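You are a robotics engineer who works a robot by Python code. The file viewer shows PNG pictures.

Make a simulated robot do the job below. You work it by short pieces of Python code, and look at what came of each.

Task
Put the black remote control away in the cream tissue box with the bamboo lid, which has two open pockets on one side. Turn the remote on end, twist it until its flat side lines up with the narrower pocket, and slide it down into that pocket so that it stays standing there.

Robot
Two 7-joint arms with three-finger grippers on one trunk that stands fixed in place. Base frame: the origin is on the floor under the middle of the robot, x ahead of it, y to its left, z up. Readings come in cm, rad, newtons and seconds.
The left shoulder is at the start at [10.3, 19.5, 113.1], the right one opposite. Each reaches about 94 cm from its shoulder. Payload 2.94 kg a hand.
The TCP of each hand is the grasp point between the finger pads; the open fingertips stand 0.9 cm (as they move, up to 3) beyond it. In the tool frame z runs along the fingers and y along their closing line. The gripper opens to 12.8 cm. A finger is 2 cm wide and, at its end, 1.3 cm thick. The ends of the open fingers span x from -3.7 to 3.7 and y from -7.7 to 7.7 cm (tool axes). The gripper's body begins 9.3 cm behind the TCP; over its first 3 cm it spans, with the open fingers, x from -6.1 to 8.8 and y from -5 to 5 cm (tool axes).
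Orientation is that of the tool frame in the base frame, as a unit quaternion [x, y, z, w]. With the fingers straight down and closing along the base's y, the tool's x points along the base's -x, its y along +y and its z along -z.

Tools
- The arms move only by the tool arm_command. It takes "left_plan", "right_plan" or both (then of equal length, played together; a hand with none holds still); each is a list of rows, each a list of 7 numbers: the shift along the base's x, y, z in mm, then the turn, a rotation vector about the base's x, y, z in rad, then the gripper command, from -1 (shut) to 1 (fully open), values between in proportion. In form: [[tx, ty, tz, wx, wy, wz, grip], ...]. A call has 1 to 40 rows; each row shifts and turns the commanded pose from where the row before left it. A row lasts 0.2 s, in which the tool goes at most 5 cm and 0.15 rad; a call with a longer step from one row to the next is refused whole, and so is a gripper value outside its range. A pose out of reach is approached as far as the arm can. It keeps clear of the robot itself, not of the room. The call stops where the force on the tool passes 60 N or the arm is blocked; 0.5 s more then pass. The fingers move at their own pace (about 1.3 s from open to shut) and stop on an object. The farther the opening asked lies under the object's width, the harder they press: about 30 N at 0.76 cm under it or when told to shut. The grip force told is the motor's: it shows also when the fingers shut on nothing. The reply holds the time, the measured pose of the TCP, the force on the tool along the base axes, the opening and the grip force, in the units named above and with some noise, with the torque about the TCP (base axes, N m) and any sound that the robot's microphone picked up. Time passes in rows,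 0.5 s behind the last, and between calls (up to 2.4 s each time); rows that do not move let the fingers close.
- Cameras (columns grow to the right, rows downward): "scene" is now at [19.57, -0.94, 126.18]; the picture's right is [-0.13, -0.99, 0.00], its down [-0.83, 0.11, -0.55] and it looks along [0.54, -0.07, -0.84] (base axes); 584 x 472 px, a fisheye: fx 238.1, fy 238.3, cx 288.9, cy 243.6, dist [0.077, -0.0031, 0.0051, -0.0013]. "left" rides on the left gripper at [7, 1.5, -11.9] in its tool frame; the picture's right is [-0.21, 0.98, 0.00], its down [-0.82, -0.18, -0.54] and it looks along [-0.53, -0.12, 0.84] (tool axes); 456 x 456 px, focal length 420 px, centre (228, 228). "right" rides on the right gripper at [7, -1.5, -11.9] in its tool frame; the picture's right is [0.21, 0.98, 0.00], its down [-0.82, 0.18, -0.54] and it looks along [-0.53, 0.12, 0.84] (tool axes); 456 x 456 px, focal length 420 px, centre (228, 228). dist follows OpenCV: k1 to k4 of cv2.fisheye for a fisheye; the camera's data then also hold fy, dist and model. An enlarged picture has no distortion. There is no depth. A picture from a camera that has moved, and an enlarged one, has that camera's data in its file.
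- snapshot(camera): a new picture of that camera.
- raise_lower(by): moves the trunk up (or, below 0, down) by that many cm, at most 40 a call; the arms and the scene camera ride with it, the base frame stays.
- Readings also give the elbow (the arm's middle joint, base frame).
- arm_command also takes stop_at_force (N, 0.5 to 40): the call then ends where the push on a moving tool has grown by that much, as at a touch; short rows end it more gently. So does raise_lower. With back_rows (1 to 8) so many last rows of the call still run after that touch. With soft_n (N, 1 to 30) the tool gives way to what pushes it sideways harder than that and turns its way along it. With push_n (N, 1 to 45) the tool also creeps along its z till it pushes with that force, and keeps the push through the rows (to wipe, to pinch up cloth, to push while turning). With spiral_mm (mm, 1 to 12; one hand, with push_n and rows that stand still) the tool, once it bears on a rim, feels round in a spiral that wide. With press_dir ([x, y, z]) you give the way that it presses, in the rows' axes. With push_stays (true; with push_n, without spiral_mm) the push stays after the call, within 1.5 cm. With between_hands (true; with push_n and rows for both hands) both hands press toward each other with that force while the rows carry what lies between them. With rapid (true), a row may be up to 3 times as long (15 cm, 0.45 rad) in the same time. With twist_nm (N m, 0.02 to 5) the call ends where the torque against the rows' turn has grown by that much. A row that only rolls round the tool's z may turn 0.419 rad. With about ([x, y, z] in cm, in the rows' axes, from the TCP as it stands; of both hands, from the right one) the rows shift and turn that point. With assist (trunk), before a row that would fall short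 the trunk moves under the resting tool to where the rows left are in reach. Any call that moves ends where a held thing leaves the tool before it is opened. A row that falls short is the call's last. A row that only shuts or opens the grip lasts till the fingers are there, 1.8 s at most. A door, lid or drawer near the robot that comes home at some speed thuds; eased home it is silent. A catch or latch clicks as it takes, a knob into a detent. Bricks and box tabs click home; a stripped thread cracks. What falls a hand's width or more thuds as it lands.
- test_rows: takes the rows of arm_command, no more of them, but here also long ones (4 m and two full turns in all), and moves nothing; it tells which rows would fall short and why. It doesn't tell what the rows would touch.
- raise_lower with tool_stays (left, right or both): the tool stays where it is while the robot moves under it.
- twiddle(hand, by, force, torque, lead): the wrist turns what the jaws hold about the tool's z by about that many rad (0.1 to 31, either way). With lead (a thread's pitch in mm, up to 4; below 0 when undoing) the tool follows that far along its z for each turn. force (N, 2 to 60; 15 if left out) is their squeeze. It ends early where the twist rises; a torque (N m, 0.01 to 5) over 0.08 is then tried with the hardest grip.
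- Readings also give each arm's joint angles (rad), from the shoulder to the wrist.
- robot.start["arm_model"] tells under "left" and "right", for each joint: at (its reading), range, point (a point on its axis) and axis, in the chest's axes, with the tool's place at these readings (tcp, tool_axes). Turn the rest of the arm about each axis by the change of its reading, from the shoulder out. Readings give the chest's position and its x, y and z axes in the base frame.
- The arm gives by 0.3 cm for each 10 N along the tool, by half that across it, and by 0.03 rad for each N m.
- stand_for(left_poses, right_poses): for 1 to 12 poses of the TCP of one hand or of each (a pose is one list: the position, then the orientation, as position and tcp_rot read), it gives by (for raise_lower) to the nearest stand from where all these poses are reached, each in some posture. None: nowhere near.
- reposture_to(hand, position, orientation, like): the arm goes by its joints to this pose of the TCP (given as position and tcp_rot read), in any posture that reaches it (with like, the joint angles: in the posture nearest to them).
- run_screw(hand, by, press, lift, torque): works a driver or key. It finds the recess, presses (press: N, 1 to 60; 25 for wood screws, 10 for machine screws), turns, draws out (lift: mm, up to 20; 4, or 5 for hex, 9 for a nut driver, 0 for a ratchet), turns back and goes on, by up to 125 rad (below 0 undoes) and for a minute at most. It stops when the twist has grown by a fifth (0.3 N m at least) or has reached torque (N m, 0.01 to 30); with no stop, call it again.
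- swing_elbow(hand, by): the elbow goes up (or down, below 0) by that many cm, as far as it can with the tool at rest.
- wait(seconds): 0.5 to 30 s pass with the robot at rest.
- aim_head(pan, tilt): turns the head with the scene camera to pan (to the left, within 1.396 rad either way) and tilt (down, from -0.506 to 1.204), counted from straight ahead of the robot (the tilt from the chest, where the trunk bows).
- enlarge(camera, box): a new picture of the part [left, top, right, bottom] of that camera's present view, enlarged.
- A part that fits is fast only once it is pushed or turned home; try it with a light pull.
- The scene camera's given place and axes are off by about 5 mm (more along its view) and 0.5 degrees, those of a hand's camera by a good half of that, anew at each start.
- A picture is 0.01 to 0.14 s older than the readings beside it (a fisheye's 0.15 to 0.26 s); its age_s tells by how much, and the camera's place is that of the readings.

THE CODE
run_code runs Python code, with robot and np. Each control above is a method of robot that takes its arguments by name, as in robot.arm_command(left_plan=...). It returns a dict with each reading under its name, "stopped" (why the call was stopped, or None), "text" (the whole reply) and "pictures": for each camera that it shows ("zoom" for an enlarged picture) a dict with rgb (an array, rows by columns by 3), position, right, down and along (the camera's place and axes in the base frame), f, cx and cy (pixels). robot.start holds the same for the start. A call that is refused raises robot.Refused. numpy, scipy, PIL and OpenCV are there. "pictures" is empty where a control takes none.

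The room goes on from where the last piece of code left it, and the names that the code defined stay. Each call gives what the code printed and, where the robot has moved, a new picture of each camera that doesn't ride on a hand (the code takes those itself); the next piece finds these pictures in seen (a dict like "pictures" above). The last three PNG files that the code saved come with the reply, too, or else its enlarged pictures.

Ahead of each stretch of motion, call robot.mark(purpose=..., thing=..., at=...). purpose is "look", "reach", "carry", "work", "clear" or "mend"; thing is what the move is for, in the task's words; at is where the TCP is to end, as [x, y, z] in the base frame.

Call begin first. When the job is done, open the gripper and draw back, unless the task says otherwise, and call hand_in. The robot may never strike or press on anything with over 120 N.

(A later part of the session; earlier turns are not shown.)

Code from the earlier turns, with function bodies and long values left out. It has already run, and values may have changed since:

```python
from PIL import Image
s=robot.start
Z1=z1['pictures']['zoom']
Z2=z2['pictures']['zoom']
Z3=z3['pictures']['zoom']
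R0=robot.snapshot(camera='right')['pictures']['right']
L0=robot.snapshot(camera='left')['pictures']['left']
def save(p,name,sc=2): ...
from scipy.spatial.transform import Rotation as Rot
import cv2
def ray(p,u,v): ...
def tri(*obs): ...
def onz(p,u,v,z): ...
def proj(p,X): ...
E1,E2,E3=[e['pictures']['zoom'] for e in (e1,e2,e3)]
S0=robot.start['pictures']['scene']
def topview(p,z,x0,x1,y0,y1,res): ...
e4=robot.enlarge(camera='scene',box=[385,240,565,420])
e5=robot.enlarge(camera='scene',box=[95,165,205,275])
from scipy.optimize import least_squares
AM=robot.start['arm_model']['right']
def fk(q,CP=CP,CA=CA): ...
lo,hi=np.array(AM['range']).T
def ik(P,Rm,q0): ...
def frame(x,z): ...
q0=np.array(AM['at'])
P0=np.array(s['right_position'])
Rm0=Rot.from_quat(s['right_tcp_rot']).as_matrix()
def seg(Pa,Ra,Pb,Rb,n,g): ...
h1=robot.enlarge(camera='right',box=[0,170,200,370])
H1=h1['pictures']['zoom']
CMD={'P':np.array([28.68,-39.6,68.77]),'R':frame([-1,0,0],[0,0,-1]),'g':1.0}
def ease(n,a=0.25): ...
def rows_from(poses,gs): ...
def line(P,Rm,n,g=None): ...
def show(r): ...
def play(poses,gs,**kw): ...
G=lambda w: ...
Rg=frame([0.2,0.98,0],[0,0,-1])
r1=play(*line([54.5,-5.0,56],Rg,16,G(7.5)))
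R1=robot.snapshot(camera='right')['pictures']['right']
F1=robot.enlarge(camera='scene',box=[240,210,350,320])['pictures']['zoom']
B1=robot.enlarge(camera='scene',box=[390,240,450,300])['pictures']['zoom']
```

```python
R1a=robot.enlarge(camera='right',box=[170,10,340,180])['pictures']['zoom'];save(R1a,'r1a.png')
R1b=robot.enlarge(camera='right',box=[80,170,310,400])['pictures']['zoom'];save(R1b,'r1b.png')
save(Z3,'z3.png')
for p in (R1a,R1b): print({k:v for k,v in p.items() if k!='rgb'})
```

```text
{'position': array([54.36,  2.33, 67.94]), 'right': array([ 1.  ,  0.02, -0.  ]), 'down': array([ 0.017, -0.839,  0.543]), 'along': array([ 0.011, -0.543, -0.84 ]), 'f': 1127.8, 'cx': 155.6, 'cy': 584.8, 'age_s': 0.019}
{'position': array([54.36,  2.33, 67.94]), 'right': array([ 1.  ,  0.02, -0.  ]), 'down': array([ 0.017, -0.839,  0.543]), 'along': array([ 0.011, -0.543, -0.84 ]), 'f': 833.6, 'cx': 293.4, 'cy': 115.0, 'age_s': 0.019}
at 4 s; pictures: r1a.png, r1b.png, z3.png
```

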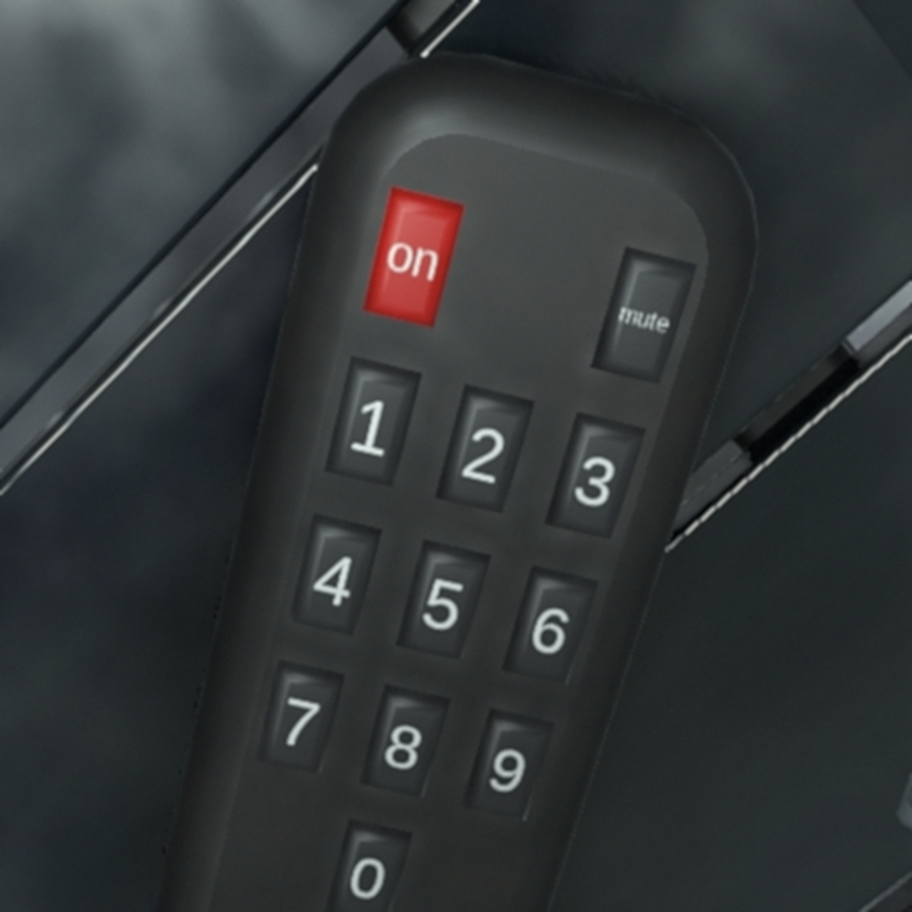

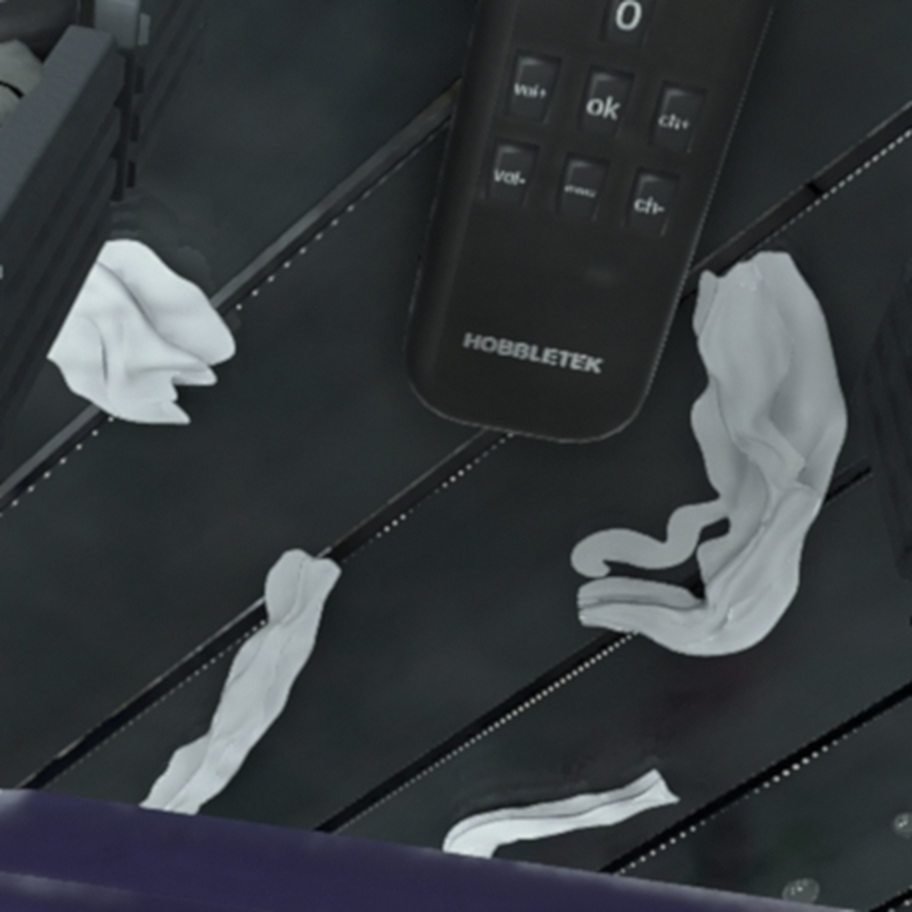

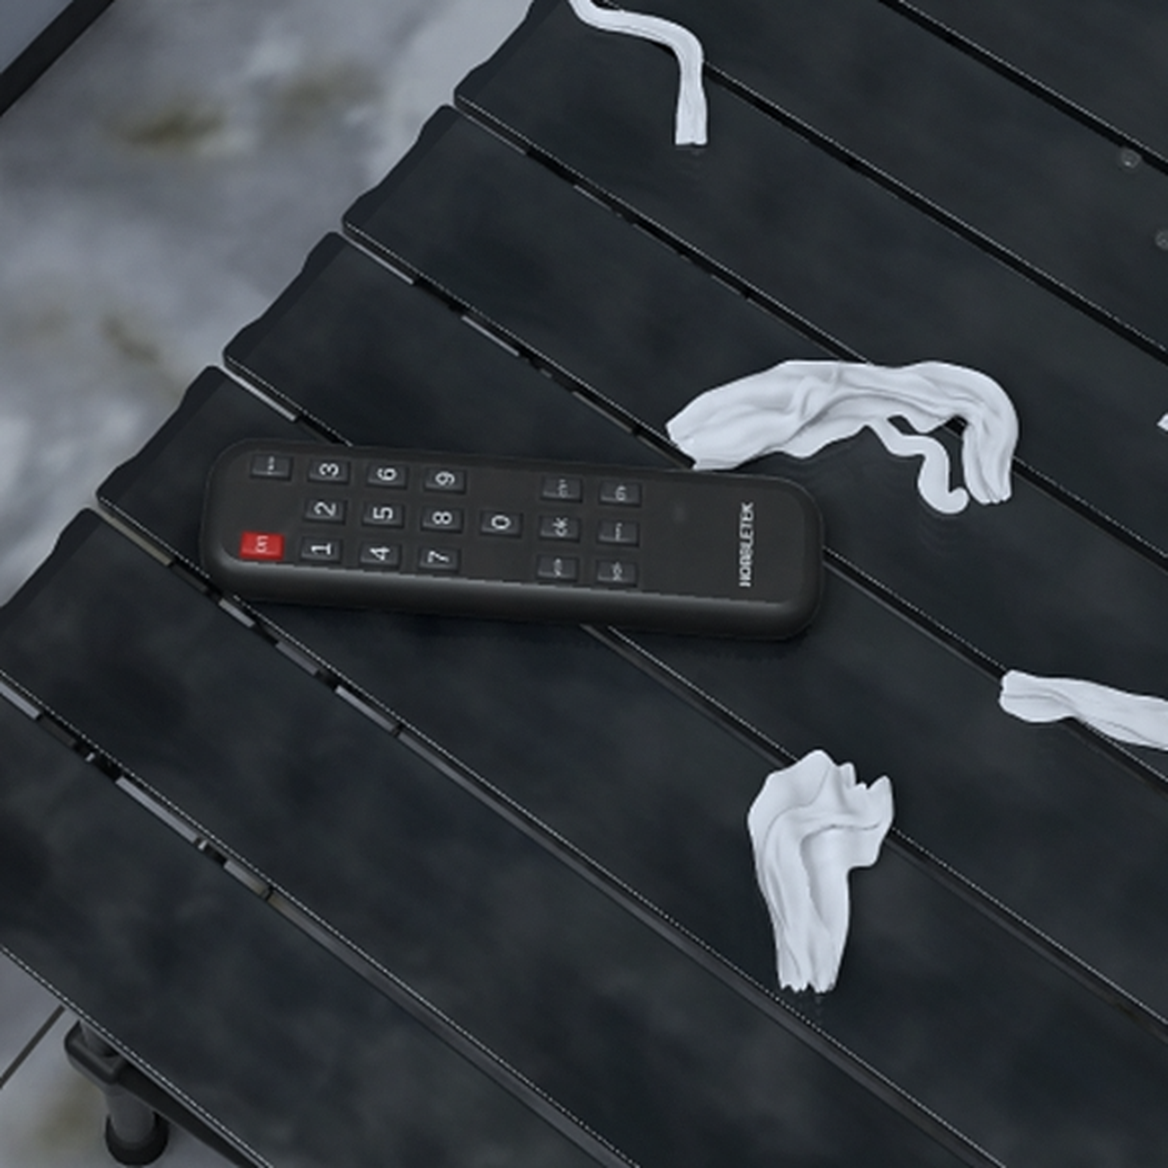

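```python
def kind(p): return 's' if p['position'][2]>110 else 'h'
def corr(p,e):
    A=np.c_[p['right'],p['down'],p['along']];q=dict(p)
    A2=A@Rot.from_rotvec(e[3:]).as_matrix()
    q.update(position=p['position']+A@e[:3],right=A2[:,0],down=A2[:,1],along=A2[:,2]);return q
OBS={
'on':[(R1a,412,262),(Z3,261,544)],'mute':[(R1a,644,320),(Z3,271,465)],
'2':[(R1a,484,457),(Z3,325,509)],'3':[(R1a,595,482),(Z3,329,469)],'5':[(R1a,442,605),(Z3,383,513)],
'6':[(R1a,549,631),(Z3,387,474)],'8':[(R1a,403,747),(Z3,442,518)],'9':[(R1a,507,771),(Z3,445,478)],'0':[(R1a,367,878),(Z3,501,522)],
'ok':[(R1b,603,107),(Z3,560,527)],'logo':[(R1b,533,353),(Z3,747,545)],
'pa':[(R1b,189,422),(Z3,886,775)],'pb':[(R1b,216,381),(Z3,851,762)],'pc':[(R1b,788,254),(Z3,668,428)],
'pd':[(R1b,581,624),(Z3,1010,498),(R0,625,623)],
'd1':[(R1,617,756),(Z3,1129,158),(R0,487,689)],'d2':[(R1b,801,890),(Z3,1165,238),(R0,455,657)],
's1':[(R1b,656,770),(R0,541,630)],'s2':[(R1b,679,799),(R0,526,637)],
'p5':[(Z3,691,144),(R0,659,771),(R1,797,535)],'p4':[(Z3,807,990),(R0,851,477)],
'pap1':[(Z2,298,808),(H1,697,246)],'pap2':[(Z2,34,994),(R0,548,403)],
'divb':[(B1,522,727),(H1,125,332)],
}
def BA(OBS):
    names=list(OBS);X0=np.array([tri(*[(p,u/2,v/2) for p,u,v in OBS[n]])[0] for n in names])
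    keys=sorted({tuple(p['position']) for n in names for p,_,_ in OBS[n] if kind(p)=='h'})
    nk=len(keys)
    def cams(x,p):
        if kind(p)=='s': return corr(p,x[:6])
        k=tuple(p['position']);e=x[6:12].copy()
        if k in keys: i=keys.index(k);e=e+x[12+6*i:18+6*i]
        return corr(p,e)
    def f(x):
        X=x[12+6*nk:].reshape(-1,3);r=[];cache={}
        for n,Xi in zip(names,X):
            for p,u,v in OBS[n]:
                if id(p) not in cache: cache[id(p)]=cams(x,p)
                r+=list((proj(cache[id(p)],Xi)-[u/2,v/2])/0.8)
        return np.r_[r,x[:6]/[.35,.35,.6,.006,.006,.006],x[6:12]/[.2,.2,.3,.0035,.0035,.0035],x[12:12+6*nk]/np.tile([.04]*3+[.001]*3,nk)]
    r=least_squares(f,np.r_[np.zeros(12+6*nk),X0.ravel()])
    sd=np.sqrt(np.diag(np.linalg.inv(r.jac.T@r.jac)))
    print('cost',r.cost,len(r.fun)-len(r.x),'scene',r.x[:6],'hand',r.x[6:12])
    X=dict(zip(names,r.x[12+6*nk:].reshape(-1,3)))
    for n,s_ in zip(names,sd[12+6*nk:].reshape(-1,3)): print(n,X[n],s_,[np.round(proj(cams(r.x,p),X[n])-[u/2,v/2],1).tolist() for p,u,v in OBS[n]])
    return X,(lambda p:cams(r.x,p))
X,C=BA(OBS)
zt=X['d1'][2];zm=(zt+X['logo'][2])/2
print('edges',[onz(C(p),u/2,v/2,zm) for p,u,v in [(R1a,298,255),(R1a,165,900),(R1b,412,320),(R1a,745,300),(R1a,553,900),(R1b,660,350),(R1a,575,73),(R1b,510,434)]])
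P1=np.array(r1['right_position']);Rm1=Rot.from_quat(r1['right_tcp_rot']).as_matrix()
def tool_on(p,u,v,ax,val,P,Rm):
    o,d=ray(C(p),u/2,v/2);o=Rm.T@(o-P);d=Rm.T@d;return o+d*(val-o[ax])/d[ax]
print('thumb tip',tool_on(R1,271,275,1,-3.76,P1,Rm1),tool_on(R1,271,275,0,1,P1,Rm1))
print('f1 tip',tool_on(R1,716,224,1,3.76,P1,Rm1),tool_on(R1,678,325,1,3.76,P1,Rm1))
print('f2 tip',tool_on(R1,615,475,1,3.76,P1,Rm1),tool_on(R1,590,555,1,3.76,P1,Rm1))
```

```text
cost 977.9428749690863 32 scene [ 0.85  -1.662  1.155 -0.009  0.001  0.013] hand [ 0.292 -0.063  0.414 -0.005 -0.001 -0.01 ]
on [55.629 -2.55  43.603] [0.101 0.144 0.357] [[0.3, 0.6], [-1.6, 1.2]]
mute [58.053 -3.099 43.332] [0.106 0.143 0.384] [[0.5, 0.8], [-1.9, 1.9]]
2 [56.5   -4.511 43.406] [0.098 0.138 0.354] [[0.3, 0.4], [-1.0, 1.0]]
3 [57.712 -4.767 43.314] [0.1   0.139 0.363] [[0.4, 0.6], [-1.3, 1.5]]
5 [56.155 -6.137 43.375] [0.094 0.133 0.341] [[0.3, 0.4], [-0.8, 1.0]]
6 [57.364 -6.43  43.273] [0.095 0.134 0.347] [[0.3, 0.4], [-0.7, 1.0]]
8 [55.808 -7.813 43.343] [0.091 0.129 0.33 ] [[0.1, 0.1], [-0.2, 0.3]]
9 [57.017 -8.084 43.306] [0.091 0.129 0.335] [[0.1, 0.1], [-0.3, 0.4]]
0 [55.464 -9.468 43.336] [0.088 0.124 0.323] [[0.0, 0.0], [-0.0, 0.0]]
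ok [ 55.108 -11.132  43.361] [0.087 0.12  0.319] [[-0.4, -0.4], [0.5, -0.8]]
logo [ 53.967 -16.35   43.187] [0.082 0.108 0.311] [[-1.3, -1.2], [1.2, -2.5]]
pa [ 47.21  -18.971  42.221] [0.098 0.101 0.308] [[-1.7, -1.9], [1.9, -3.0]]
pb [ 47.773 -18.139  41.97 ] [0.097 0.102 0.309] [[-1.5, -1.7], [1.8, -2.7]]
pc [ 58.643 -15.103  41.543] [0.083 0.115 0.33 ] [[-2.0, -1.6], [1.3, -3.9]]
pd [ 54.857 -23.972  42.595] [0.074 0.091 0.315] [[-5.5, -0.4], [-4.5, -7.4], [-7.2, -4.6]]
d1 [ 63.693 -30.071  43.137] [0.093 0.101 0.331] [[11.2, 3.8], [-0.4, 11.3], [-3.9, 5.8]]
d2 [ 60.6   -30.827  43.884] [0.075 0.098 0.319] [[7.1, -2.1], [10.5, 8.9], [12.2, 9.2]]
s1 [ 56.843 -27.932  43.106] [0.074 0.111 0.319] [[-0.3, -0.3], [-0.6, 1.0]]
s2 [ 57.397 -28.702  43.265] [0.074 0.112 0.319] [[-0.2, -0.2], [-0.3, 0.5]]
p5 [ 67.185 -16.962  43.189] [0.112 0.107 0.34 ] [[-5.0, -4.1], [-3.8, -3.2], [-5.1, 2.3]]
p4 [ 41.413 -15.249  43.603] [0.119 0.111 0.342] [[0.2, -1.1], [1.2, -2.0]]
pap1 [ 45.064 -43.368  45.525] [0.134 0.104 0.307] [[1.8, -3.5], [1.7, -1.7]]
pap2 [ 40.218 -32.256  44.672] [0.129 0.101 0.324] [[0.5, -1.6], [1.4, -1.9]]
divb [ 46.196 -53.481  50.653] [0.166 0.137 0.302] [[-1.2, 1.3], [-1.1, 0.7]]
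edges [array([54.477, -2.593, 43.162]), array([53.07 , -9.916, 43.162]), array([ 51.822, -15.748,  43.162]), array([59.081, -2.894, 43.162]), array([57.702, -9.77 , 43.162]), array([ 56.336, -16.277,  43.162]), array([57.141, -0.834, 43.162]), array([ 53.601, -18.362,  43.162])]
thumb tip [ 0.042 -3.76   5.075] [ 1.    -3.431  2.815]
f1 tip [3.72  3.76  2.477] [1.907 3.76  2.349]
f2 tip [-1.47   3.76   2.464] [-3.246  3.76   2.067]
at 4 s; pictures: none, as the robot has not moved
```

```python
OBS['d1'][2]=(R0,482,719);OBS['d2'][2]=(R0,487,689)
X,C=BA(OBS)
zt=X['d1'][2];zm=(zt+X['logo'][2])/2
ED=np.array([onz(C(p),u/2,v/2,zm) for p,u,v in [(R1a,298,255),(R1a,165,900),(R1b,412,320),(R1a,745,300),(R1a,553,900),(R1b,660,350),(R1a,575,73),(R1b,510,434)]])
print('edges',ED,(ED-P1)@Rm1)
for n in ['on','mute','2','5','8','0','ok','logo']: print(n,(X[n]-P1)@Rm1)
print('thumb tip',tool_on(R1,271,275,1,-3.76,P1,Rm1),tool_on(R1,271,275,0,1,P1,Rm1))
print('f1 tip',tool_on(R1,716,224,1,3.76,P1,Rm1),tool_on(R1,678,325,1,3.76,P1,Rm1))
print('f2 tip',tool_on(R1,615,475,1,3.76,P1,Rm1),tool_on(R1,590,555,1,3.76,P1,Rm1))
def bright(p,name,sc=2,gam=0.5):
    im=Image.fromarray((255*(p['rgb']/255.)**gam).astype('uint8'));im.resize((im.width*sc,im.height*sc),Image.LANCZOS).save(name)
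bright(E2,'e2.png');bright(R1,'r1.png')
```

```text
cost 561.795264819465 32 scene [ 0.663 -1.     0.391 -0.001 -0.003  0.014] hand [ 0.065 -0.382 -0.175 -0.003  0.004 -0.002]
on [55.606 -2.005 43.714] [0.103 0.145 0.359] [[0.3, 0.6], [-1.6, 1.2]]
mute [58.059 -2.568 43.461] [0.107 0.145 0.386] [[0.5, 0.7], [-1.7, 1.7]]
2 [56.479 -3.982 43.553] [0.099 0.14  0.355] [[0.3, 0.4], [-0.9, 0.9]]
3 [57.702 -4.244 43.476] [0.101 0.14  0.364] [[0.4, 0.5], [-1.1, 1.3]]
5 [56.122 -5.616 43.544] [0.095 0.135 0.342] [[0.3, 0.4], [-0.7, 0.9]]
6 [57.341 -5.913 43.46 ] [0.096 0.135 0.348] [[0.2, 0.3], [-0.5, 0.7]]
8 [55.765 -7.298 43.531] [0.092 0.13  0.331] [[0.1, 0.1], [-0.2, 0.2]]
9 [56.982 -7.572 43.512] [0.092 0.13  0.336] [[0.1, 0.1], [-0.1, 0.2]]
0 [55.412 -8.957 43.538] [0.089 0.125 0.324] [[-0.0, -0.0], [0.0, -0.1]]
ok [ 55.046 -10.624  43.575] [0.088 0.121 0.32 ] [[-0.4, -0.4], [0.5, -0.9]]
logo [ 53.883 -15.852  43.424] [0.083 0.109 0.312] [[-1.3, -1.2], [1.1, -2.4]]
pa [ 47.094 -18.47   42.399] [0.099 0.103 0.309] [[-1.4, -1.6], [1.6, -2.5]]
pb [ 47.664 -17.637  42.148] [0.098 0.104 0.31 ] [[-1.3, -1.5], [1.5, -2.3]]
pc [ 58.597 -14.598  41.83 ] [0.084 0.116 0.331] [[-2.1, -1.7], [1.4, -4.0]]
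pd [ 54.785 -23.683  42.615] [0.075 0.092 0.316] [[-4.8, -1.5], [-2.0, -6.2], [-5.1, -1.3]]
d1 [ 63.717 -29.662  43.666] [0.093 0.102 0.33 ] [[12.8, 5.6], [0.9, 8.7], [2.3, -2.0]]
d2 [ 60.321 -29.775  44.816] [0.074 0.098 0.316] [[6.4, 1.1], [4.0, 8.5], [5.7, 2.3]]
s1 [ 56.755 -28.077  42.881] [0.075 0.113 0.322] [[-0.8, -0.7], [-1.6, 2.4]]
s2 [ 57.317 -28.866  43.049] [0.075 0.114 0.321] [[-0.7, -0.6], [-1.3, 2.1]]
p5 [ 67.386 -16.676  43.064] [0.114 0.108 0.342] [[-2.6, -3.9], [-2.5, -0.7], [-4.9, 0.1]]
p4 [ 41.397 -14.848  43.135] [0.12  0.113 0.345] [[0.1, -0.4], [0.4, -0.6]]
pap1 [ 45.354 -43.685  44.096] [0.137 0.107 0.314] [[1.1, -2.2], [1.1, -1.1]]
pap2 [ 40.284 -32.183  43.707] [0.131 0.104 0.328] [[0.1, -0.5], [0.4, -0.6]]
divb [ 46.681 -54.348  49.076] [0.171 0.144 0.311] [[-0.4, 0.5], [-0.5, 0.3]]
edges [[ 54.444  -1.987  43.545]
 [ 53.011  -9.3    43.545]
 [ 51.744 -15.115  43.545]
 [ 59.055  -2.314  43.545]
 [ 57.646  -9.191  43.545]
 [ 56.254 -15.69   43.545]
 [ 57.117  -0.241  43.545]
 [ 53.511 -17.746  43.545]] [[  2.999  -0.748  12.537]
 [ -4.452  -0.713  12.558]
 [-10.403  -0.81   12.574]
 [  3.588   3.837  12.536]
 [ -3.432   3.81   12.556]
 [-10.078   3.725  12.575]
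 [  5.238   1.529  12.531]
 [-12.634   1.441  12.581]]
on [ 3.211  0.395 12.367]
mute [ 3.143  2.91  12.621]
2 [ 1.444  1.64  12.534]
5 [-0.228  1.612 12.547]
8 [-1.947  1.593 12.565]
0 [-3.643  1.574 12.562]
ok [-5.35   1.543 12.531]
logo [-10.704   1.433  12.696]
thumb tip [ 1.318 -3.76   3.067] [ 1.    -3.864  3.823]
f1 tip [4.12  3.76  2.675] [2.216 3.76  2.567]
f2 tip [-1.338  3.76   2.726] [-3.223  3.76   2.341]
at 4 s; pictures: e2.png, r1.png
```

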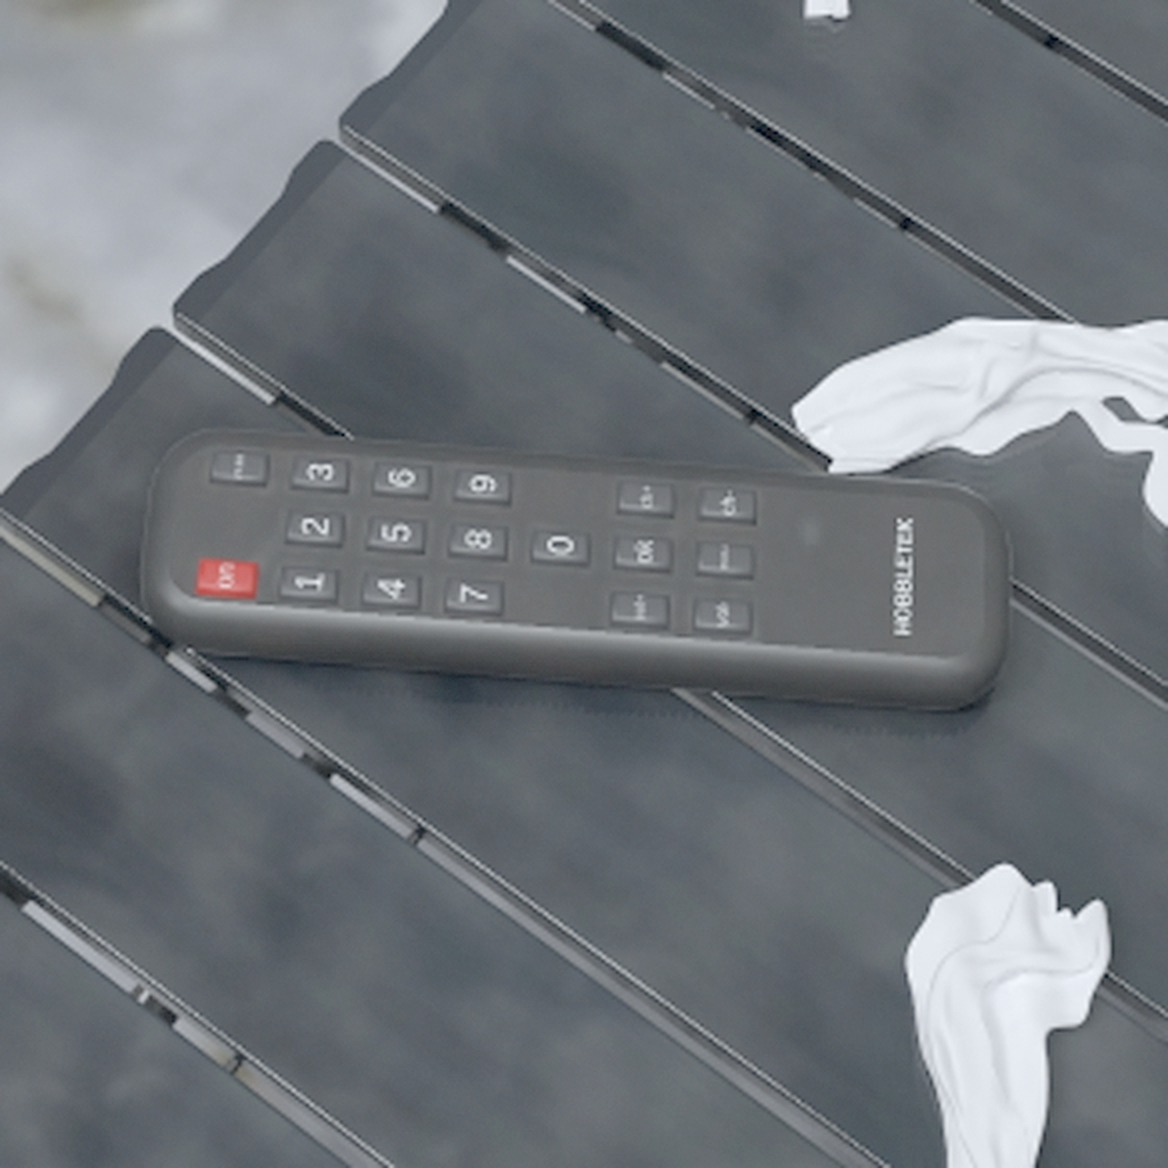

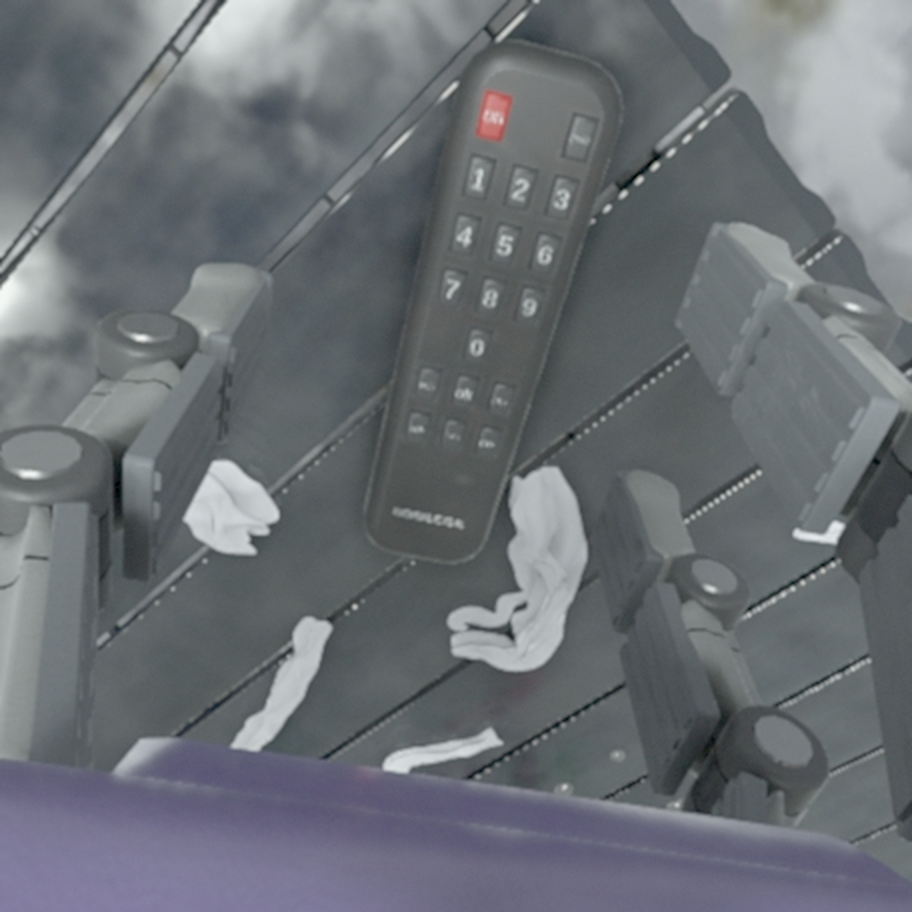

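```python
del OBS['d1'],OBS['d2']
X,C=BA(OBS)
zt=43
for p,l in [(R1,[(617,756),(563,790),(676,805)]),(Z3,[(1129,158),(1165,238)]),(F1,[(1005,221),(1047,247)]),(R0,[(487,689),(482,719),(455,657),(422,651),(403,651),(391,696),(421,714),(360,716)])]:
    print([onz(C(p),u/2,v/2,zt)[:2] for u,v in l])
```

```text
cost 11.447643209338349 26 scene [ 0.049 -0.087  0.813  0.011  0.     0.001] hand [ 0.055  0.007 -0.15   0.002 -0.001 -0.002]
on [55.418 -2.037 44.823] [0.103 0.148 0.352] [[-0.1, -0.2], [0.5, -0.4]]
mute [57.73  -2.531 44.832] [0.107 0.147 0.377] [[0.0, 0.1], [-0.2, 0.2]]
2 [56.239 -3.909 44.778] [0.1   0.142 0.35 ] [[-0.1, -0.1], [0.2, -0.2]]
3 [57.392 -4.132 44.812] [0.102 0.143 0.358] [[0.1, 0.1], [-0.3, 0.3]]
5 [55.897 -5.478 44.746] [0.096 0.138 0.338] [[0.1, 0.1], [-0.2, 0.2]]
6 [57.052 -5.738 44.744] [0.097 0.138 0.344] [[0.1, 0.1], [-0.3, 0.4]]
8 [55.555 -7.102 44.693] [0.093 0.133 0.328] [[0.1, 0.1], [-0.1, 0.2]]
9 [56.715 -7.342 44.737] [0.093 0.134 0.332] [[0.1, 0.2], [-0.3, 0.4]]
0 [55.217 -8.711 44.659] [0.09  0.129 0.322] [[0.1, 0.2], [-0.3, 0.5]]
ok [ 54.872 -10.341  44.65 ] [0.089 0.125 0.318] [[0.1, 0.1], [-0.1, 0.1]]
logo [ 53.765 -15.468  44.383] [0.084 0.114 0.312] [[0.0, 0.0], [-0.0, 0.0]]
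pa [ 47.158 -18.111  43.26 ] [0.099 0.108 0.309] [[-0.1, -0.1], [0.1, -0.1]]
pb [ 47.713 -17.289  43.031] [0.098 0.109 0.31 ] [[-0.0, -0.0], [0.0, -0.1]]
pc [ 58.307 -14.186  42.956] [0.085 0.12  0.329] [[-0.5, -0.4], [0.4, -0.9]]
pd [ 54.74  -23.444  43.16 ] [0.075 0.096 0.318] [[-0.5, -0.3], [0.1, -0.7], [-0.3, 0.1]]
s1 [ 56.544 -28.197  43.015] [0.076 0.113 0.324] [[-0.0, -0.0], [-0.0, 0.0]]
s2 [ 57.102 -28.984  43.178] [0.075 0.114 0.324] [[0.1, 0.1], [0.2, -0.3]]
p5 [ 67.348 -16.565  43.437] [0.115 0.111 0.345] [[1.0, -0.2], [1.0, 0.4], [0.0, -0.9]]
p4 [ 41.857 -14.848  42.972] [0.12  0.115 0.348] [[0.0, -0.2], [0.2, -0.3]]
pap1 [ 46.263 -43.933  43.335] [0.146 0.112 0.331] [[0.4, -0.7], [0.3, -0.4]]
pap2 [ 40.955 -32.241  43.324] [0.134 0.106 0.335] [[-0.1, 0.4], [-0.3, 0.5]]
divb [ 47.89  -54.988  48.09 ] [0.192 0.162 0.339] [[-0.4, 0.5], [-0.5, 0.3]]
[array([ 62.425, -29.98 ]), array([ 60.169, -32.537]), array([ 65.728, -33.557])]
[array([ 65.323, -29.821]), array([ 62.453, -30.164])]
[array([ 78.652, -29.724]), array([ 77.082, -31.146])]
[array([ 62.394, -30.194]), array([ 65.287, -29.836]), array([ 60.001, -32.855]), array([ 59.942, -34.992]), array([ 60.205, -36.157]), array([ 64.427, -36.171]), array([ 65.705, -33.914]), array([ 66.8  , -37.849])]
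at 4 s; pictures: none, as the robot has not moved
```

```python
OBS['d1']=[(R1,617,756),(Z3,1165,238),(R0,487,689)]
OBS['d2']=[(R1b,801,890),(R0,455,657)]
OBS['d3']=[(Z3,1129,158),(R0,482,719)]
X,C=BA(OBS)
zm=43.5
ED=np.array([onz(C(p),u/2,v/2,zm) for p,u,v in [(R1a,298,255),(R1a,165,900),(R1b,412,320),(R1a,745,300),(R1a,553,900),(R1b,660,350),(R1a,575,73),(R1b,510,434)]])
print('edges',(ED-P1)@Rm1)
for n in ['on','mute','2','5','8','0','ok','logo']: print(n,(X[n]-P1)@Rm1)
print('E2 ends',[(onz(C(E2),u/2,v/2,zm)-P1)@Rm1 for u,v in [(143,540),(1011,590),(560,452),(560,680)]])
print('thumb tip',tool_on(R1,271,275,1,-3.76,P1,Rm1),tool_on(R1,271,275,0,1,P1,Rm1))
print('f1 tip',tool_on(R1,716,224,1,3.76,P1,Rm1),tool_on(R1,678,325,1,3.76,P1,Rm1))
print('f2 tip',tool_on(R1,615,475,1,3.76,P1,Rm1),tool_on(R1,590,555,1,3.76,P1,Rm1))
ims=[]
for z in (42.4,42.8,43.2):
    a=topview(C(Z3),z,46,66,-20,5,0.05).mean(2);b=topview(C(R1),z,46,66,-20,5,0.05).mean(2)
    ims.append(np.clip(np.stack([a,b,b],-1)*2,0,255).astype('uint8'))
Image.fromarray(np.vstack(ims)).save('ov.png')
```

```text
cost 11.668742448863522 31 scene [ 0.053 -0.107  0.815  0.011  0.     0.001] hand [ 0.047 -0.005 -0.16   0.001 -0.001 -0.002]
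on [55.418 -2.028 44.822] [0.103 0.146 0.352] [[-0.1, -0.2], [0.5, -0.3]]
mute [57.73  -2.522 44.83 ] [0.107 0.145 0.376] [[0.1, 0.1], [-0.2, 0.2]]
2 [56.239 -3.9   44.777] [0.1   0.14  0.349] [[-0.1, -0.1], [0.2, -0.2]]
3 [57.393 -4.124 44.81 ] [0.102 0.14  0.357] [[0.1, 0.1], [-0.3, 0.3]]
5 [55.897 -5.47  44.745] [0.096 0.135 0.337] [[0.1, 0.1], [-0.2, 0.2]]
6 [57.053 -5.73  44.743] [0.097 0.136 0.343] [[0.1, 0.1], [-0.3, 0.4]]
8 [55.555 -7.094 44.693] [0.093 0.131 0.327] [[0.1, 0.1], [-0.1, 0.2]]
9 [56.715 -7.334 44.737] [0.093 0.131 0.331] [[0.1, 0.2], [-0.3, 0.4]]
0 [55.217 -8.703 44.66 ] [0.09  0.126 0.32 ] [[0.1, 0.2], [-0.3, 0.4]]
ok [ 54.872 -10.333  44.652] [0.089 0.122 0.316] [[0.0, 0.1], [-0.1, 0.1]]
logo [ 53.764 -15.459  44.386] [0.083 0.111 0.309] [[0.0, 0.0], [-0.0, 0.0]]
pa [ 47.157 -18.103  43.263] [0.099 0.105 0.307] [[-0.1, -0.1], [0.1, -0.1]]
pb [ 47.712 -17.28   43.033] [0.098 0.106 0.308] [[-0.0, -0.0], [0.0, -0.1]]
pc [ 58.307 -14.178  42.959] [0.085 0.117 0.327] [[-0.5, -0.4], [0.4, -0.9]]
pd [ 54.739 -23.436  43.165] [0.075 0.093 0.315] [[-0.5, -0.4], [0.1, -0.7], [-0.3, 0.1]]
s1 [ 56.544 -28.197  43.017] [0.075 0.113 0.322] [[-0.0, -0.0], [-0.0, 0.1]]
s2 [ 57.102 -28.984  43.18 ] [0.075 0.113 0.322] [[0.1, 0.1], [0.2, -0.3]]
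p5 [ 67.346 -16.557  43.441] [0.114 0.109 0.343] [[1.0, -0.3], [1.0, 0.4], [-0.0, -0.9]]
p4 [ 41.856 -14.84   42.972] [0.119 0.113 0.347] [[0.0, -0.2], [0.2, -0.3]]
pap1 [ 46.27  -43.935  43.312] [0.14  0.111 0.323] [[0.4, -0.7], [0.3, -0.4]]
pap2 [ 40.957 -32.237  43.311] [0.131 0.105 0.333] [[-0.1, 0.4], [-0.3, 0.5]]
divb [ 47.903 -55.003  48.055] [0.179 0.155 0.325] [[-0.4, 0.5], [-0.4, 0.3]]
d1 [ 62.495 -30.18   42.882] [0.092 0.104 0.334] [[0.3, 0.3], [-0.1, 0.2], [-0.1, -0.2]]
d2 [ 60.269 -32.806  42.753] [0.079 0.122 0.328] [[-0.0, -0.0], [-0.1, 0.1]]
d3 [ 65.345 -29.823  42.949] [0.145 0.108 0.37 ] [[0.0, -0.0], [0.0, -0.0]]
edges [[  2.722  -0.834  12.582]
 [ -4.775  -0.827  12.603]
 [-10.75   -0.948  12.62 ]
 [  3.302   3.784  12.582]
 [ -3.755   3.726  12.602]
 [-10.423   3.61   12.62 ]
 [  4.971   1.469  12.576]
 [-12.985   1.306  12.627]]
on [ 3.148  0.215 11.259]
mute [ 3.119  2.58  11.252]
2 [ 1.474  1.39  11.309]
5 [-0.132  1.363 11.346]
8 [-1.792  1.347 11.402]
0 [-3.435  1.333 11.441]
ok [-5.101  1.315 11.453]
logo [-10.345   1.239  11.734]
E2 ends [array([ 5.018,  1.431, 12.576]), array([-12.561,   1.495,  12.626]), array([-3.342,  3.935, 12.601]), array([-3.574, -1.02 , 12.6  ])]
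thumb tip [ 1.188 -3.76   2.583] [ 1.    -3.826  3.035]
f1 tip [3.803 3.76  2.643] [1.881 3.76  2.558]
f2 tip [-1.723  3.76   2.769] [-3.639  3.76   2.399]
at 4 s; pictures: ov.png
```

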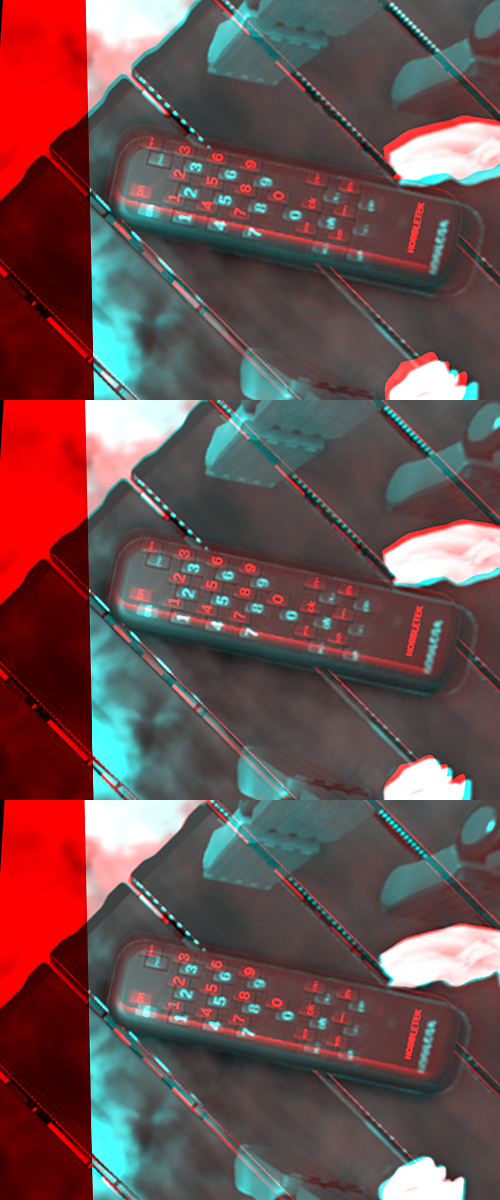

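```python
# box frame: d = into the box, l = to the left ; lines given by point + direction
def boxaxes(th): return np.array([np.cos(th),np.sin(th),0]),np.array([-np.sin(th),np.cos(th),0])
ez=np.array([0,0,1.])
BOBS=[ # (view,u,v,line)
(B1,240,641,'pf'),(B1,497,792,'pf'),(B1,700,913,'pf'),(H1,112,216,'pf'),(H1,300,404,'pf'),(H1,440,536,'pf'),
(B1,340,485,'lf'),(B1,600,628,'lf'),(B1,820,754,'lf'),(H1,3,451,'lf'),(H1,270,683,'lf'),
(B1,520,169,'lb'),(B1,970,405,'lb'),
(B1,310,385,'ll'),(B1,420,191,'ll'),(H1,10,898,'ll'),(H1,260,772,'ll'),
(B1,1015,505,'lr'),(B1,925,715,'lr'),
(B1,205,545,'pl'),(B1,236,490,'pl'),(H1,350,654,'pl'),(H1,430,612,'pl'),
(B1,822,830,'pr'),(B1,795,893,'pr'),
(B1,522,728,'dv'),(B1,499,780,'dv'),(H1,127,331,'dv'),(H1,180,300,'dv'),
(B1,130,755,'bf'),(B1,560,1016,'bf'),(H1,230,52,'bf'),(H1,500,339,'bf')]
def boxline(b,n):
    th,dpf,dlf,dlb,ll,lr,ldv,zp,zl,zdv,zb,dbf=b;D,L=boxaxes(th)
    return {'pf':(D*dpf+ez*zp,L),'lf':(D*dlf+ez*zl,L),'lb':(D*dlb+ez*zl,L),'ll':(L*ll+ez*zl,D),'lr':(L*lr+ez*zl,D),'pl':(L*ll+ez*zp,D),'pr':(L*lr+ez*zp,D),'dv':(L*ldv+ez*zdv,D),'bf':(D*dbf+ez*zb,L)}[n]
def fitbox(BOBS):
    rs=[ray(C(p),u/2,v/2) for p,u,v,n in BOBS]
    def f(b):
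        r=[]
        for (o,d),(_,_,_,n) in zip(rs,BOBS):
            p,a=boxline(b,n);m=np.cross(d,a);r.append((p-o)@m/np.linalg.norm(m))
        return np.array(r)
    r=least_squares(f,[-.785,69,72,83,2,-12,-5,49,53,48,43,69]);print(dict(zip('th,dpf,dlf,dlb,ll,lr,ldv,zp,zl,zdv,zb,dbf'.split(','),np.round(r.x,3).tolist())),r.fun);return r.x
BX=fitbox(BOBS);D,L=boxaxes(BX[0]);print(X['divb']@D)
```

```text
{'th': -0.799, 'dpf': 69.44, 'dlf': 72.787, 'dlb': 84.235, 'll': 4.219, 'lr': -9.977, 'ldv': -4.021, 'zp': 49.942, 'zl': 52.752, 'zdv': 48.138, 'zb': 82.283, 'dbf': 43.55} [-0.033 -0.023  0.019  0.035 -0.029  0.033 -0.005 -0.075 -0.035  0.062  0.065 -0.011  0.011  0.035  0.019  0.021 -0.015 -0.044 -0.028 -0.042 -0.04   0.024
  0.003  0.038  0.033  0.024 -0.024 -0.008  0.008 -0.006  0.008 -0.    -0.001]
72.82791700146997
at 4 s; pictures: none, as the robot has not moved
```

```python
Pg=P1+Rm1@np.array([-0.4,1.37,0]);Pg[2]=45.95
Rg2=frame(Rm1@np.array([1,0.012,0]),[0,0,-1])
robot.mark(purpose='reach',thing='black remote control',at=Pg.tolist())
ss=ease(8)[1:];Pa=CMD['P'].copy();w=Rot.from_matrix(Rg2@CMD['R'].T).as_rotvec()
poses=[];gs=[]
for t in ss:
    k=1-(1-t)**2
    poses.append((Pa+(Pg-Pa)*np.array([k,k,t]),Rot.from_rotvec(w*k).as_matrix()@CMD['R']));gs.append(G(6.6))
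r2=play(poses,gs)
R2=robot.snapshot(camera='right')['pictures']['right'];bright(R2,'r2.png',gam=0.7)
F2=robot.enlarge(camera='scene',box=[262,255,322,315])['pictures']['zoom'];bright(F2,'f2.png',gam=0.7)
for n in X: print(n,2*proj(C(R2),X[n]))
```

```text
time_s: 5.6
left_position: [62.15, 33.25, 67.46]
left_tcp_rot: [-0.001, 1.0, 0.0, 0.0]
left_contact_force: [0.6, 0.6, 0.5]
left_wrist_torque: [0.02, -0.03, -0.02]
left_opening: 12.79
left_gripper_force: 0.1
left_joint angles: [1.028, 0.932, -0.408, 1.379, 0.97, -1.562, 0.372]
left_elbow: [29.88, 43.34, 93.08]
right_position: [56.0, -5.79, 45.99]
right_tcp_rot: [0.776, 0.631, -0.002, 0.001]
right_contact_force: [-0.4, 0.1, -0.7]
right_wrist_torque: [-0.01, 0.0, 0.01]
right_opening: 6.58
right_gripper_force: 0.0
right_joint angles: [1.011, 0.248, -0.494, 0.997, 0.394, -1.304, 2.334]
right_elbow: [28.38, -21.18, 81.28]
right joints allow a turn about the tool's z of: [1.222, -5.76]
trunk travel left (down, up): [-34.9, 19.8]
chest position: [6.51, 0.0, 114.15]
chest axes: [[0.8476, 0.0, -0.5306], [0.0, 1.0, -0.0001], [0.5306, 0.0001, 0.8476]]
head pan, tilt: [-0.131, 0.993]
on [426.008 194.806]
mute [572.841 228.527]
2 [476.081 307.789]
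3 [544.321 321.909]
5 [454.532 389.604]
6 [518.844 403.202]
8 [435.432 464.227]
9 [496.554 476.83 ]
0 [418.581 530.58 ]
ok [403.058 591.769]
logo [363.094 741.324]
pa [129.824 768.181]
pb [147.18  741.693]
pc [546.819 662.988]
pd [410.757 878.642]
s1 [466.267 954.401]
s2 [482.06 971.36]
p5 [886.378 744.866]
p4 [-99.87  674.293]
pap1 [ 225.608 1145.252]
pap2 [  35.561 1016.104]
divb [ 269.463 1366.526]
d1 [632.585 981.154]
d2 [ 563.589 1012.209]
d3 [714.922 978.928]
at 6 s; pictures: scene, r2.png, f2.png
```

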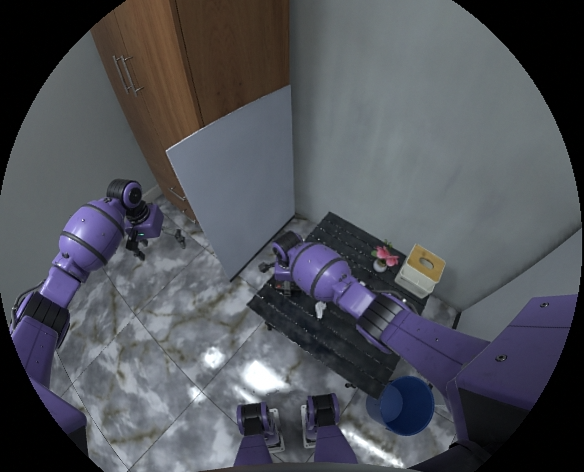

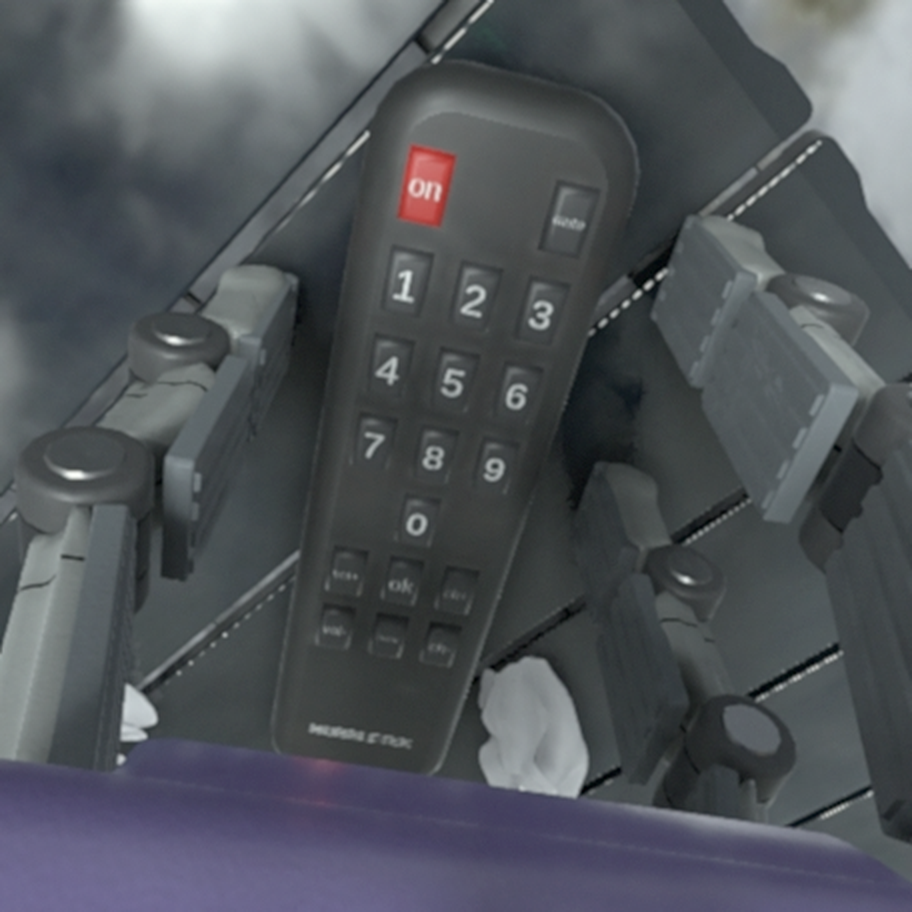

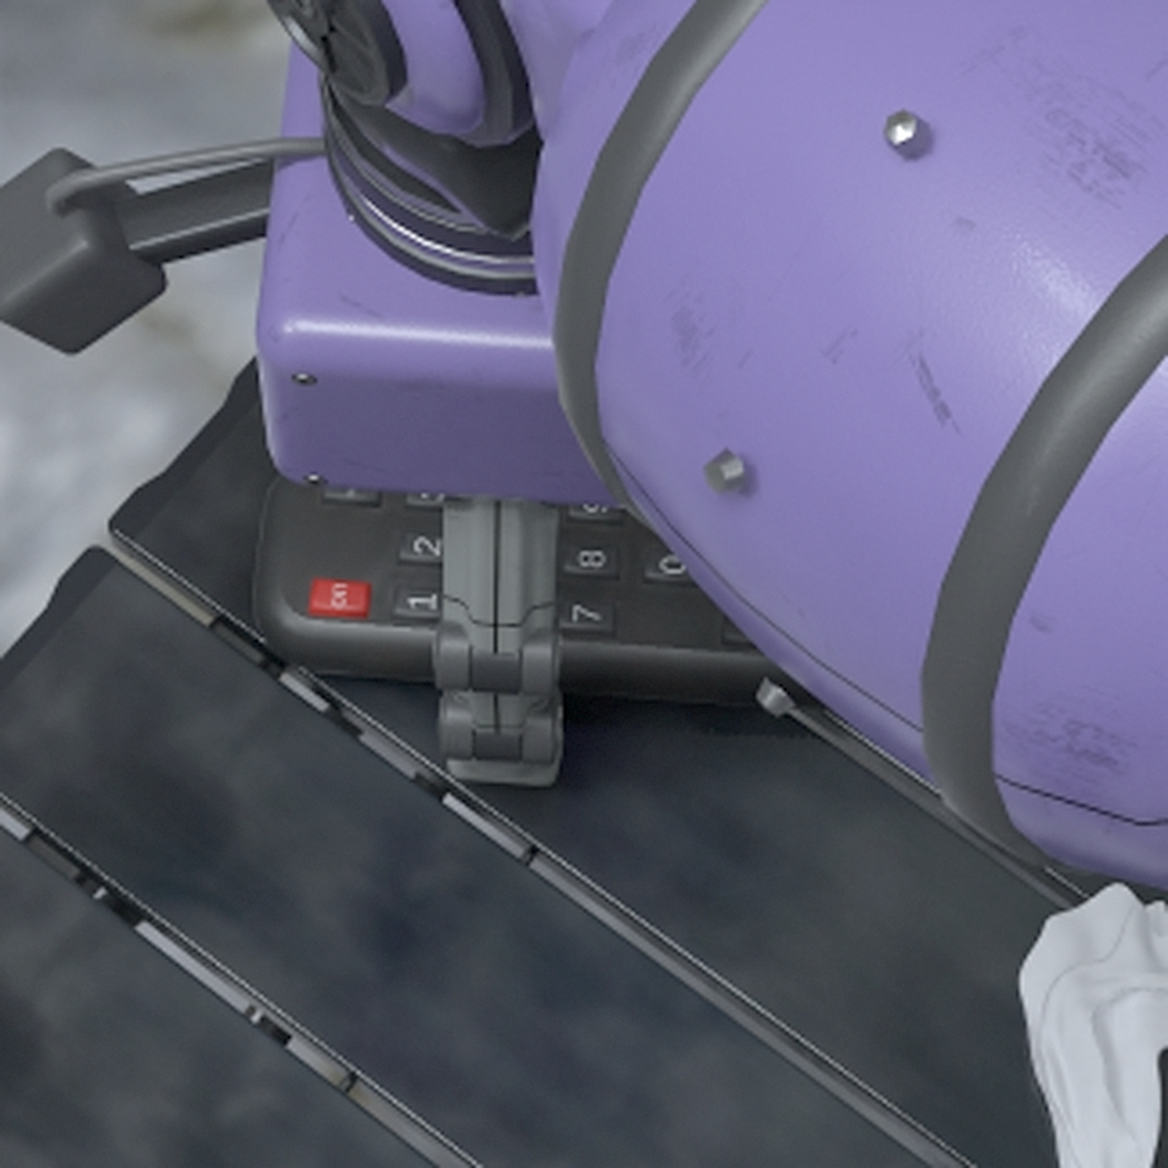

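```python
for n,uv in {'on':(425,190),'mute':(569,223),'2':(473,301),'3':(541,315),'5':(452,383),'6':(516,396),'8':(433,458),'9':(494,470),'0':(416,524),'ok':(401,585),'logo':(360,736),'pc':(545,658),'pb':(145,736)}.items(): OBS[n].append((R2,*uv))
OBS['on'].append((F2,339,596));OBS['8'].append((F2,592,558))
X,C=BA(OBS)
P2=np.array(r2['right_position']);Rm2=Rot.from_quat(r2['right_tcp_rot']).as_matrix()
for n in ['on','mute','2','5','8','0','ok','logo']: print(n,(X[n]-P2)@Rm2)
print('thumb tip',tool_on(R2,297,280,1,-3.29,P2,Rm2),tool_on(R2,297,280,0,1,P2,Rm2))
print('f1 tip',tool_on(R2,688,216,1,3.29,P2,Rm2),tool_on(R2,652,316,1,3.29,P2,Rm2))
print('f2 tip',tool_on(R2,597,465,1,3.29,P2,Rm2))
print('thumb outer',tool_on(F2,500,783,1,-3.29-1.3,P2,Rm2))
```

```text
cost 15.028672489716003 61 scene [ 0.017 -0.027  0.59   0.011 -0.     0.   ] hand [ 0.096 -0.068 -0.235  0.003 -0.003 -0.003]
on [55.415 -1.945 44.479] [0.101 0.123 0.281] [[0.1, 0.0], [0.4, -0.1], [-0.4, -0.5], [0.2, -0.3]]
mute [57.754 -2.442 44.499] [0.103 0.126 0.31 ] [[-0.0, 0.2], [-0.3, 0.1], [0.1, -0.2]]
2 [56.24  -3.831 44.462] [0.097 0.123 0.289] [[-0.1, -0.2], [0.2, -0.1], [0.2, 0.2]]
3 [57.411 -4.061 44.478] [0.098 0.123 0.293] [[0.1, 0.0], [-0.3, 0.4], [0.0, 0.1]]
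5 [55.892 -5.412 44.455] [0.094 0.12  0.28 ] [[0.1, 0.1], [-0.2, 0.2], [0.0, 0.1]]
6 [57.064 -5.681 44.428] [0.094 0.121 0.283] [[0.1, -0.0], [-0.2, 0.4], [-0.0, 0.2]]
8 [55.547 -7.049 44.434] [0.091 0.114 0.269] [[0.2, 0.3], [-0.0, -0.0], [0.1, 0.1], [-0.4, 0.6]]
9 [56.718 -7.293 44.453] [0.09  0.118 0.277] [[0.1, 0.0], [-0.2, 0.3], [-0.1, 0.1]]
0 [55.199 -8.663 44.406] [0.088 0.115 0.271] [[0.1, 0.1], [-0.2, 0.4], [0.1, 0.1]]
ok [ 54.852 -10.304  44.4  ] [0.086 0.113 0.269] [[0.1, -0.1], [0.1, 0.1], [-0.0, 0.1]]
logo [ 53.723 -15.438  44.191] [0.079 0.106 0.269] [[-0.3, 0.0], [-0.0, -0.0], [0.3, -0.0]]
pa [ 47.078 -18.093  43.078] [0.088 0.102 0.275] [[-0.0, -0.0], [0.0, -0.0]]
pb [ 47.629 -17.263  42.839] [0.088 0.102 0.27 ] [[-0.2, -0.1], [-0.1, 0.2], [0.4, 0.3]]
pc [ 58.313 -14.161  42.72 ] [0.08  0.111 0.278] [[-0.4, -0.4], [0.4, -1.2], [-0.3, -0.1]]
pd [ 54.708 -23.446  42.968] [0.072 0.092 0.282] [[-0.6, -0.4], [0.1, -0.8], [-0.4, 0.1]]
s1 [ 56.524 -28.213  42.826] [0.073 0.111 0.29 ] [[-0.0, -0.0], [-0.0, 0.1]]
s2 [ 57.085 -29.002  42.989] [0.073 0.112 0.289] [[0.1, 0.1], [0.2, -0.3]]
p5 [ 67.39  -16.533  43.209] [0.105 0.105 0.306] [[1.0, -0.5], [0.9, 0.5], [-0.3, -1.1]]
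p4 [ 41.756 -14.827  42.8  ] [0.103 0.108 0.324] [[0.0, -0.2], [0.2, -0.4]]
pap1 [ 46.205 -44.008  43.182] [0.133 0.097 0.305] [[0.3, -0.7], [0.3, -0.4]]
pap2 [ 40.86  -32.274  43.185] [0.116 0.102 0.317] [[-0.1, 0.4], [-0.3, 0.5]]
divb [ 47.855 -55.106  47.955] [0.174 0.132 0.312] [[-0.4, 0.5], [-0.4, 0.3]]
d1 [ 62.506 -30.21   42.676] [0.088 0.101 0.299] [[0.2, 0.3], [-0.2, 0.2], [-0.1, -0.2]]
d2 [ 60.266 -32.835  42.553] [0.076 0.119 0.293] [[-0.0, -0.0], [-0.0, 0.0]]
d3 [ 65.361 -29.848  42.751] [0.142 0.106 0.341] [[-0.0, 0.0], [-0.0, 0.0]]
on [ 3.652 -1.355  1.497]
mute [3.642 1.036 1.474]
2 [ 1.974 -0.163  1.519]
5 [ 0.354 -0.182  1.534]
8 [-1.318 -0.185  1.562]
0 [-2.969 -0.196  1.597]
ok [-4.646 -0.202  1.61 ]
logo [-9.901 -0.26   1.842]
thumb tip [ 1.198 -3.29   2.733] [ 1.    -3.345  3.213]
f1 tip [3.866 3.29  2.75 ] [1.96  3.29  2.688]
f2 tip [-1.435  3.29   2.663]
thumb outer [ 0.196 -4.59   2.66 ]
at 6 s; pictures: none, as the robot has not moved
```

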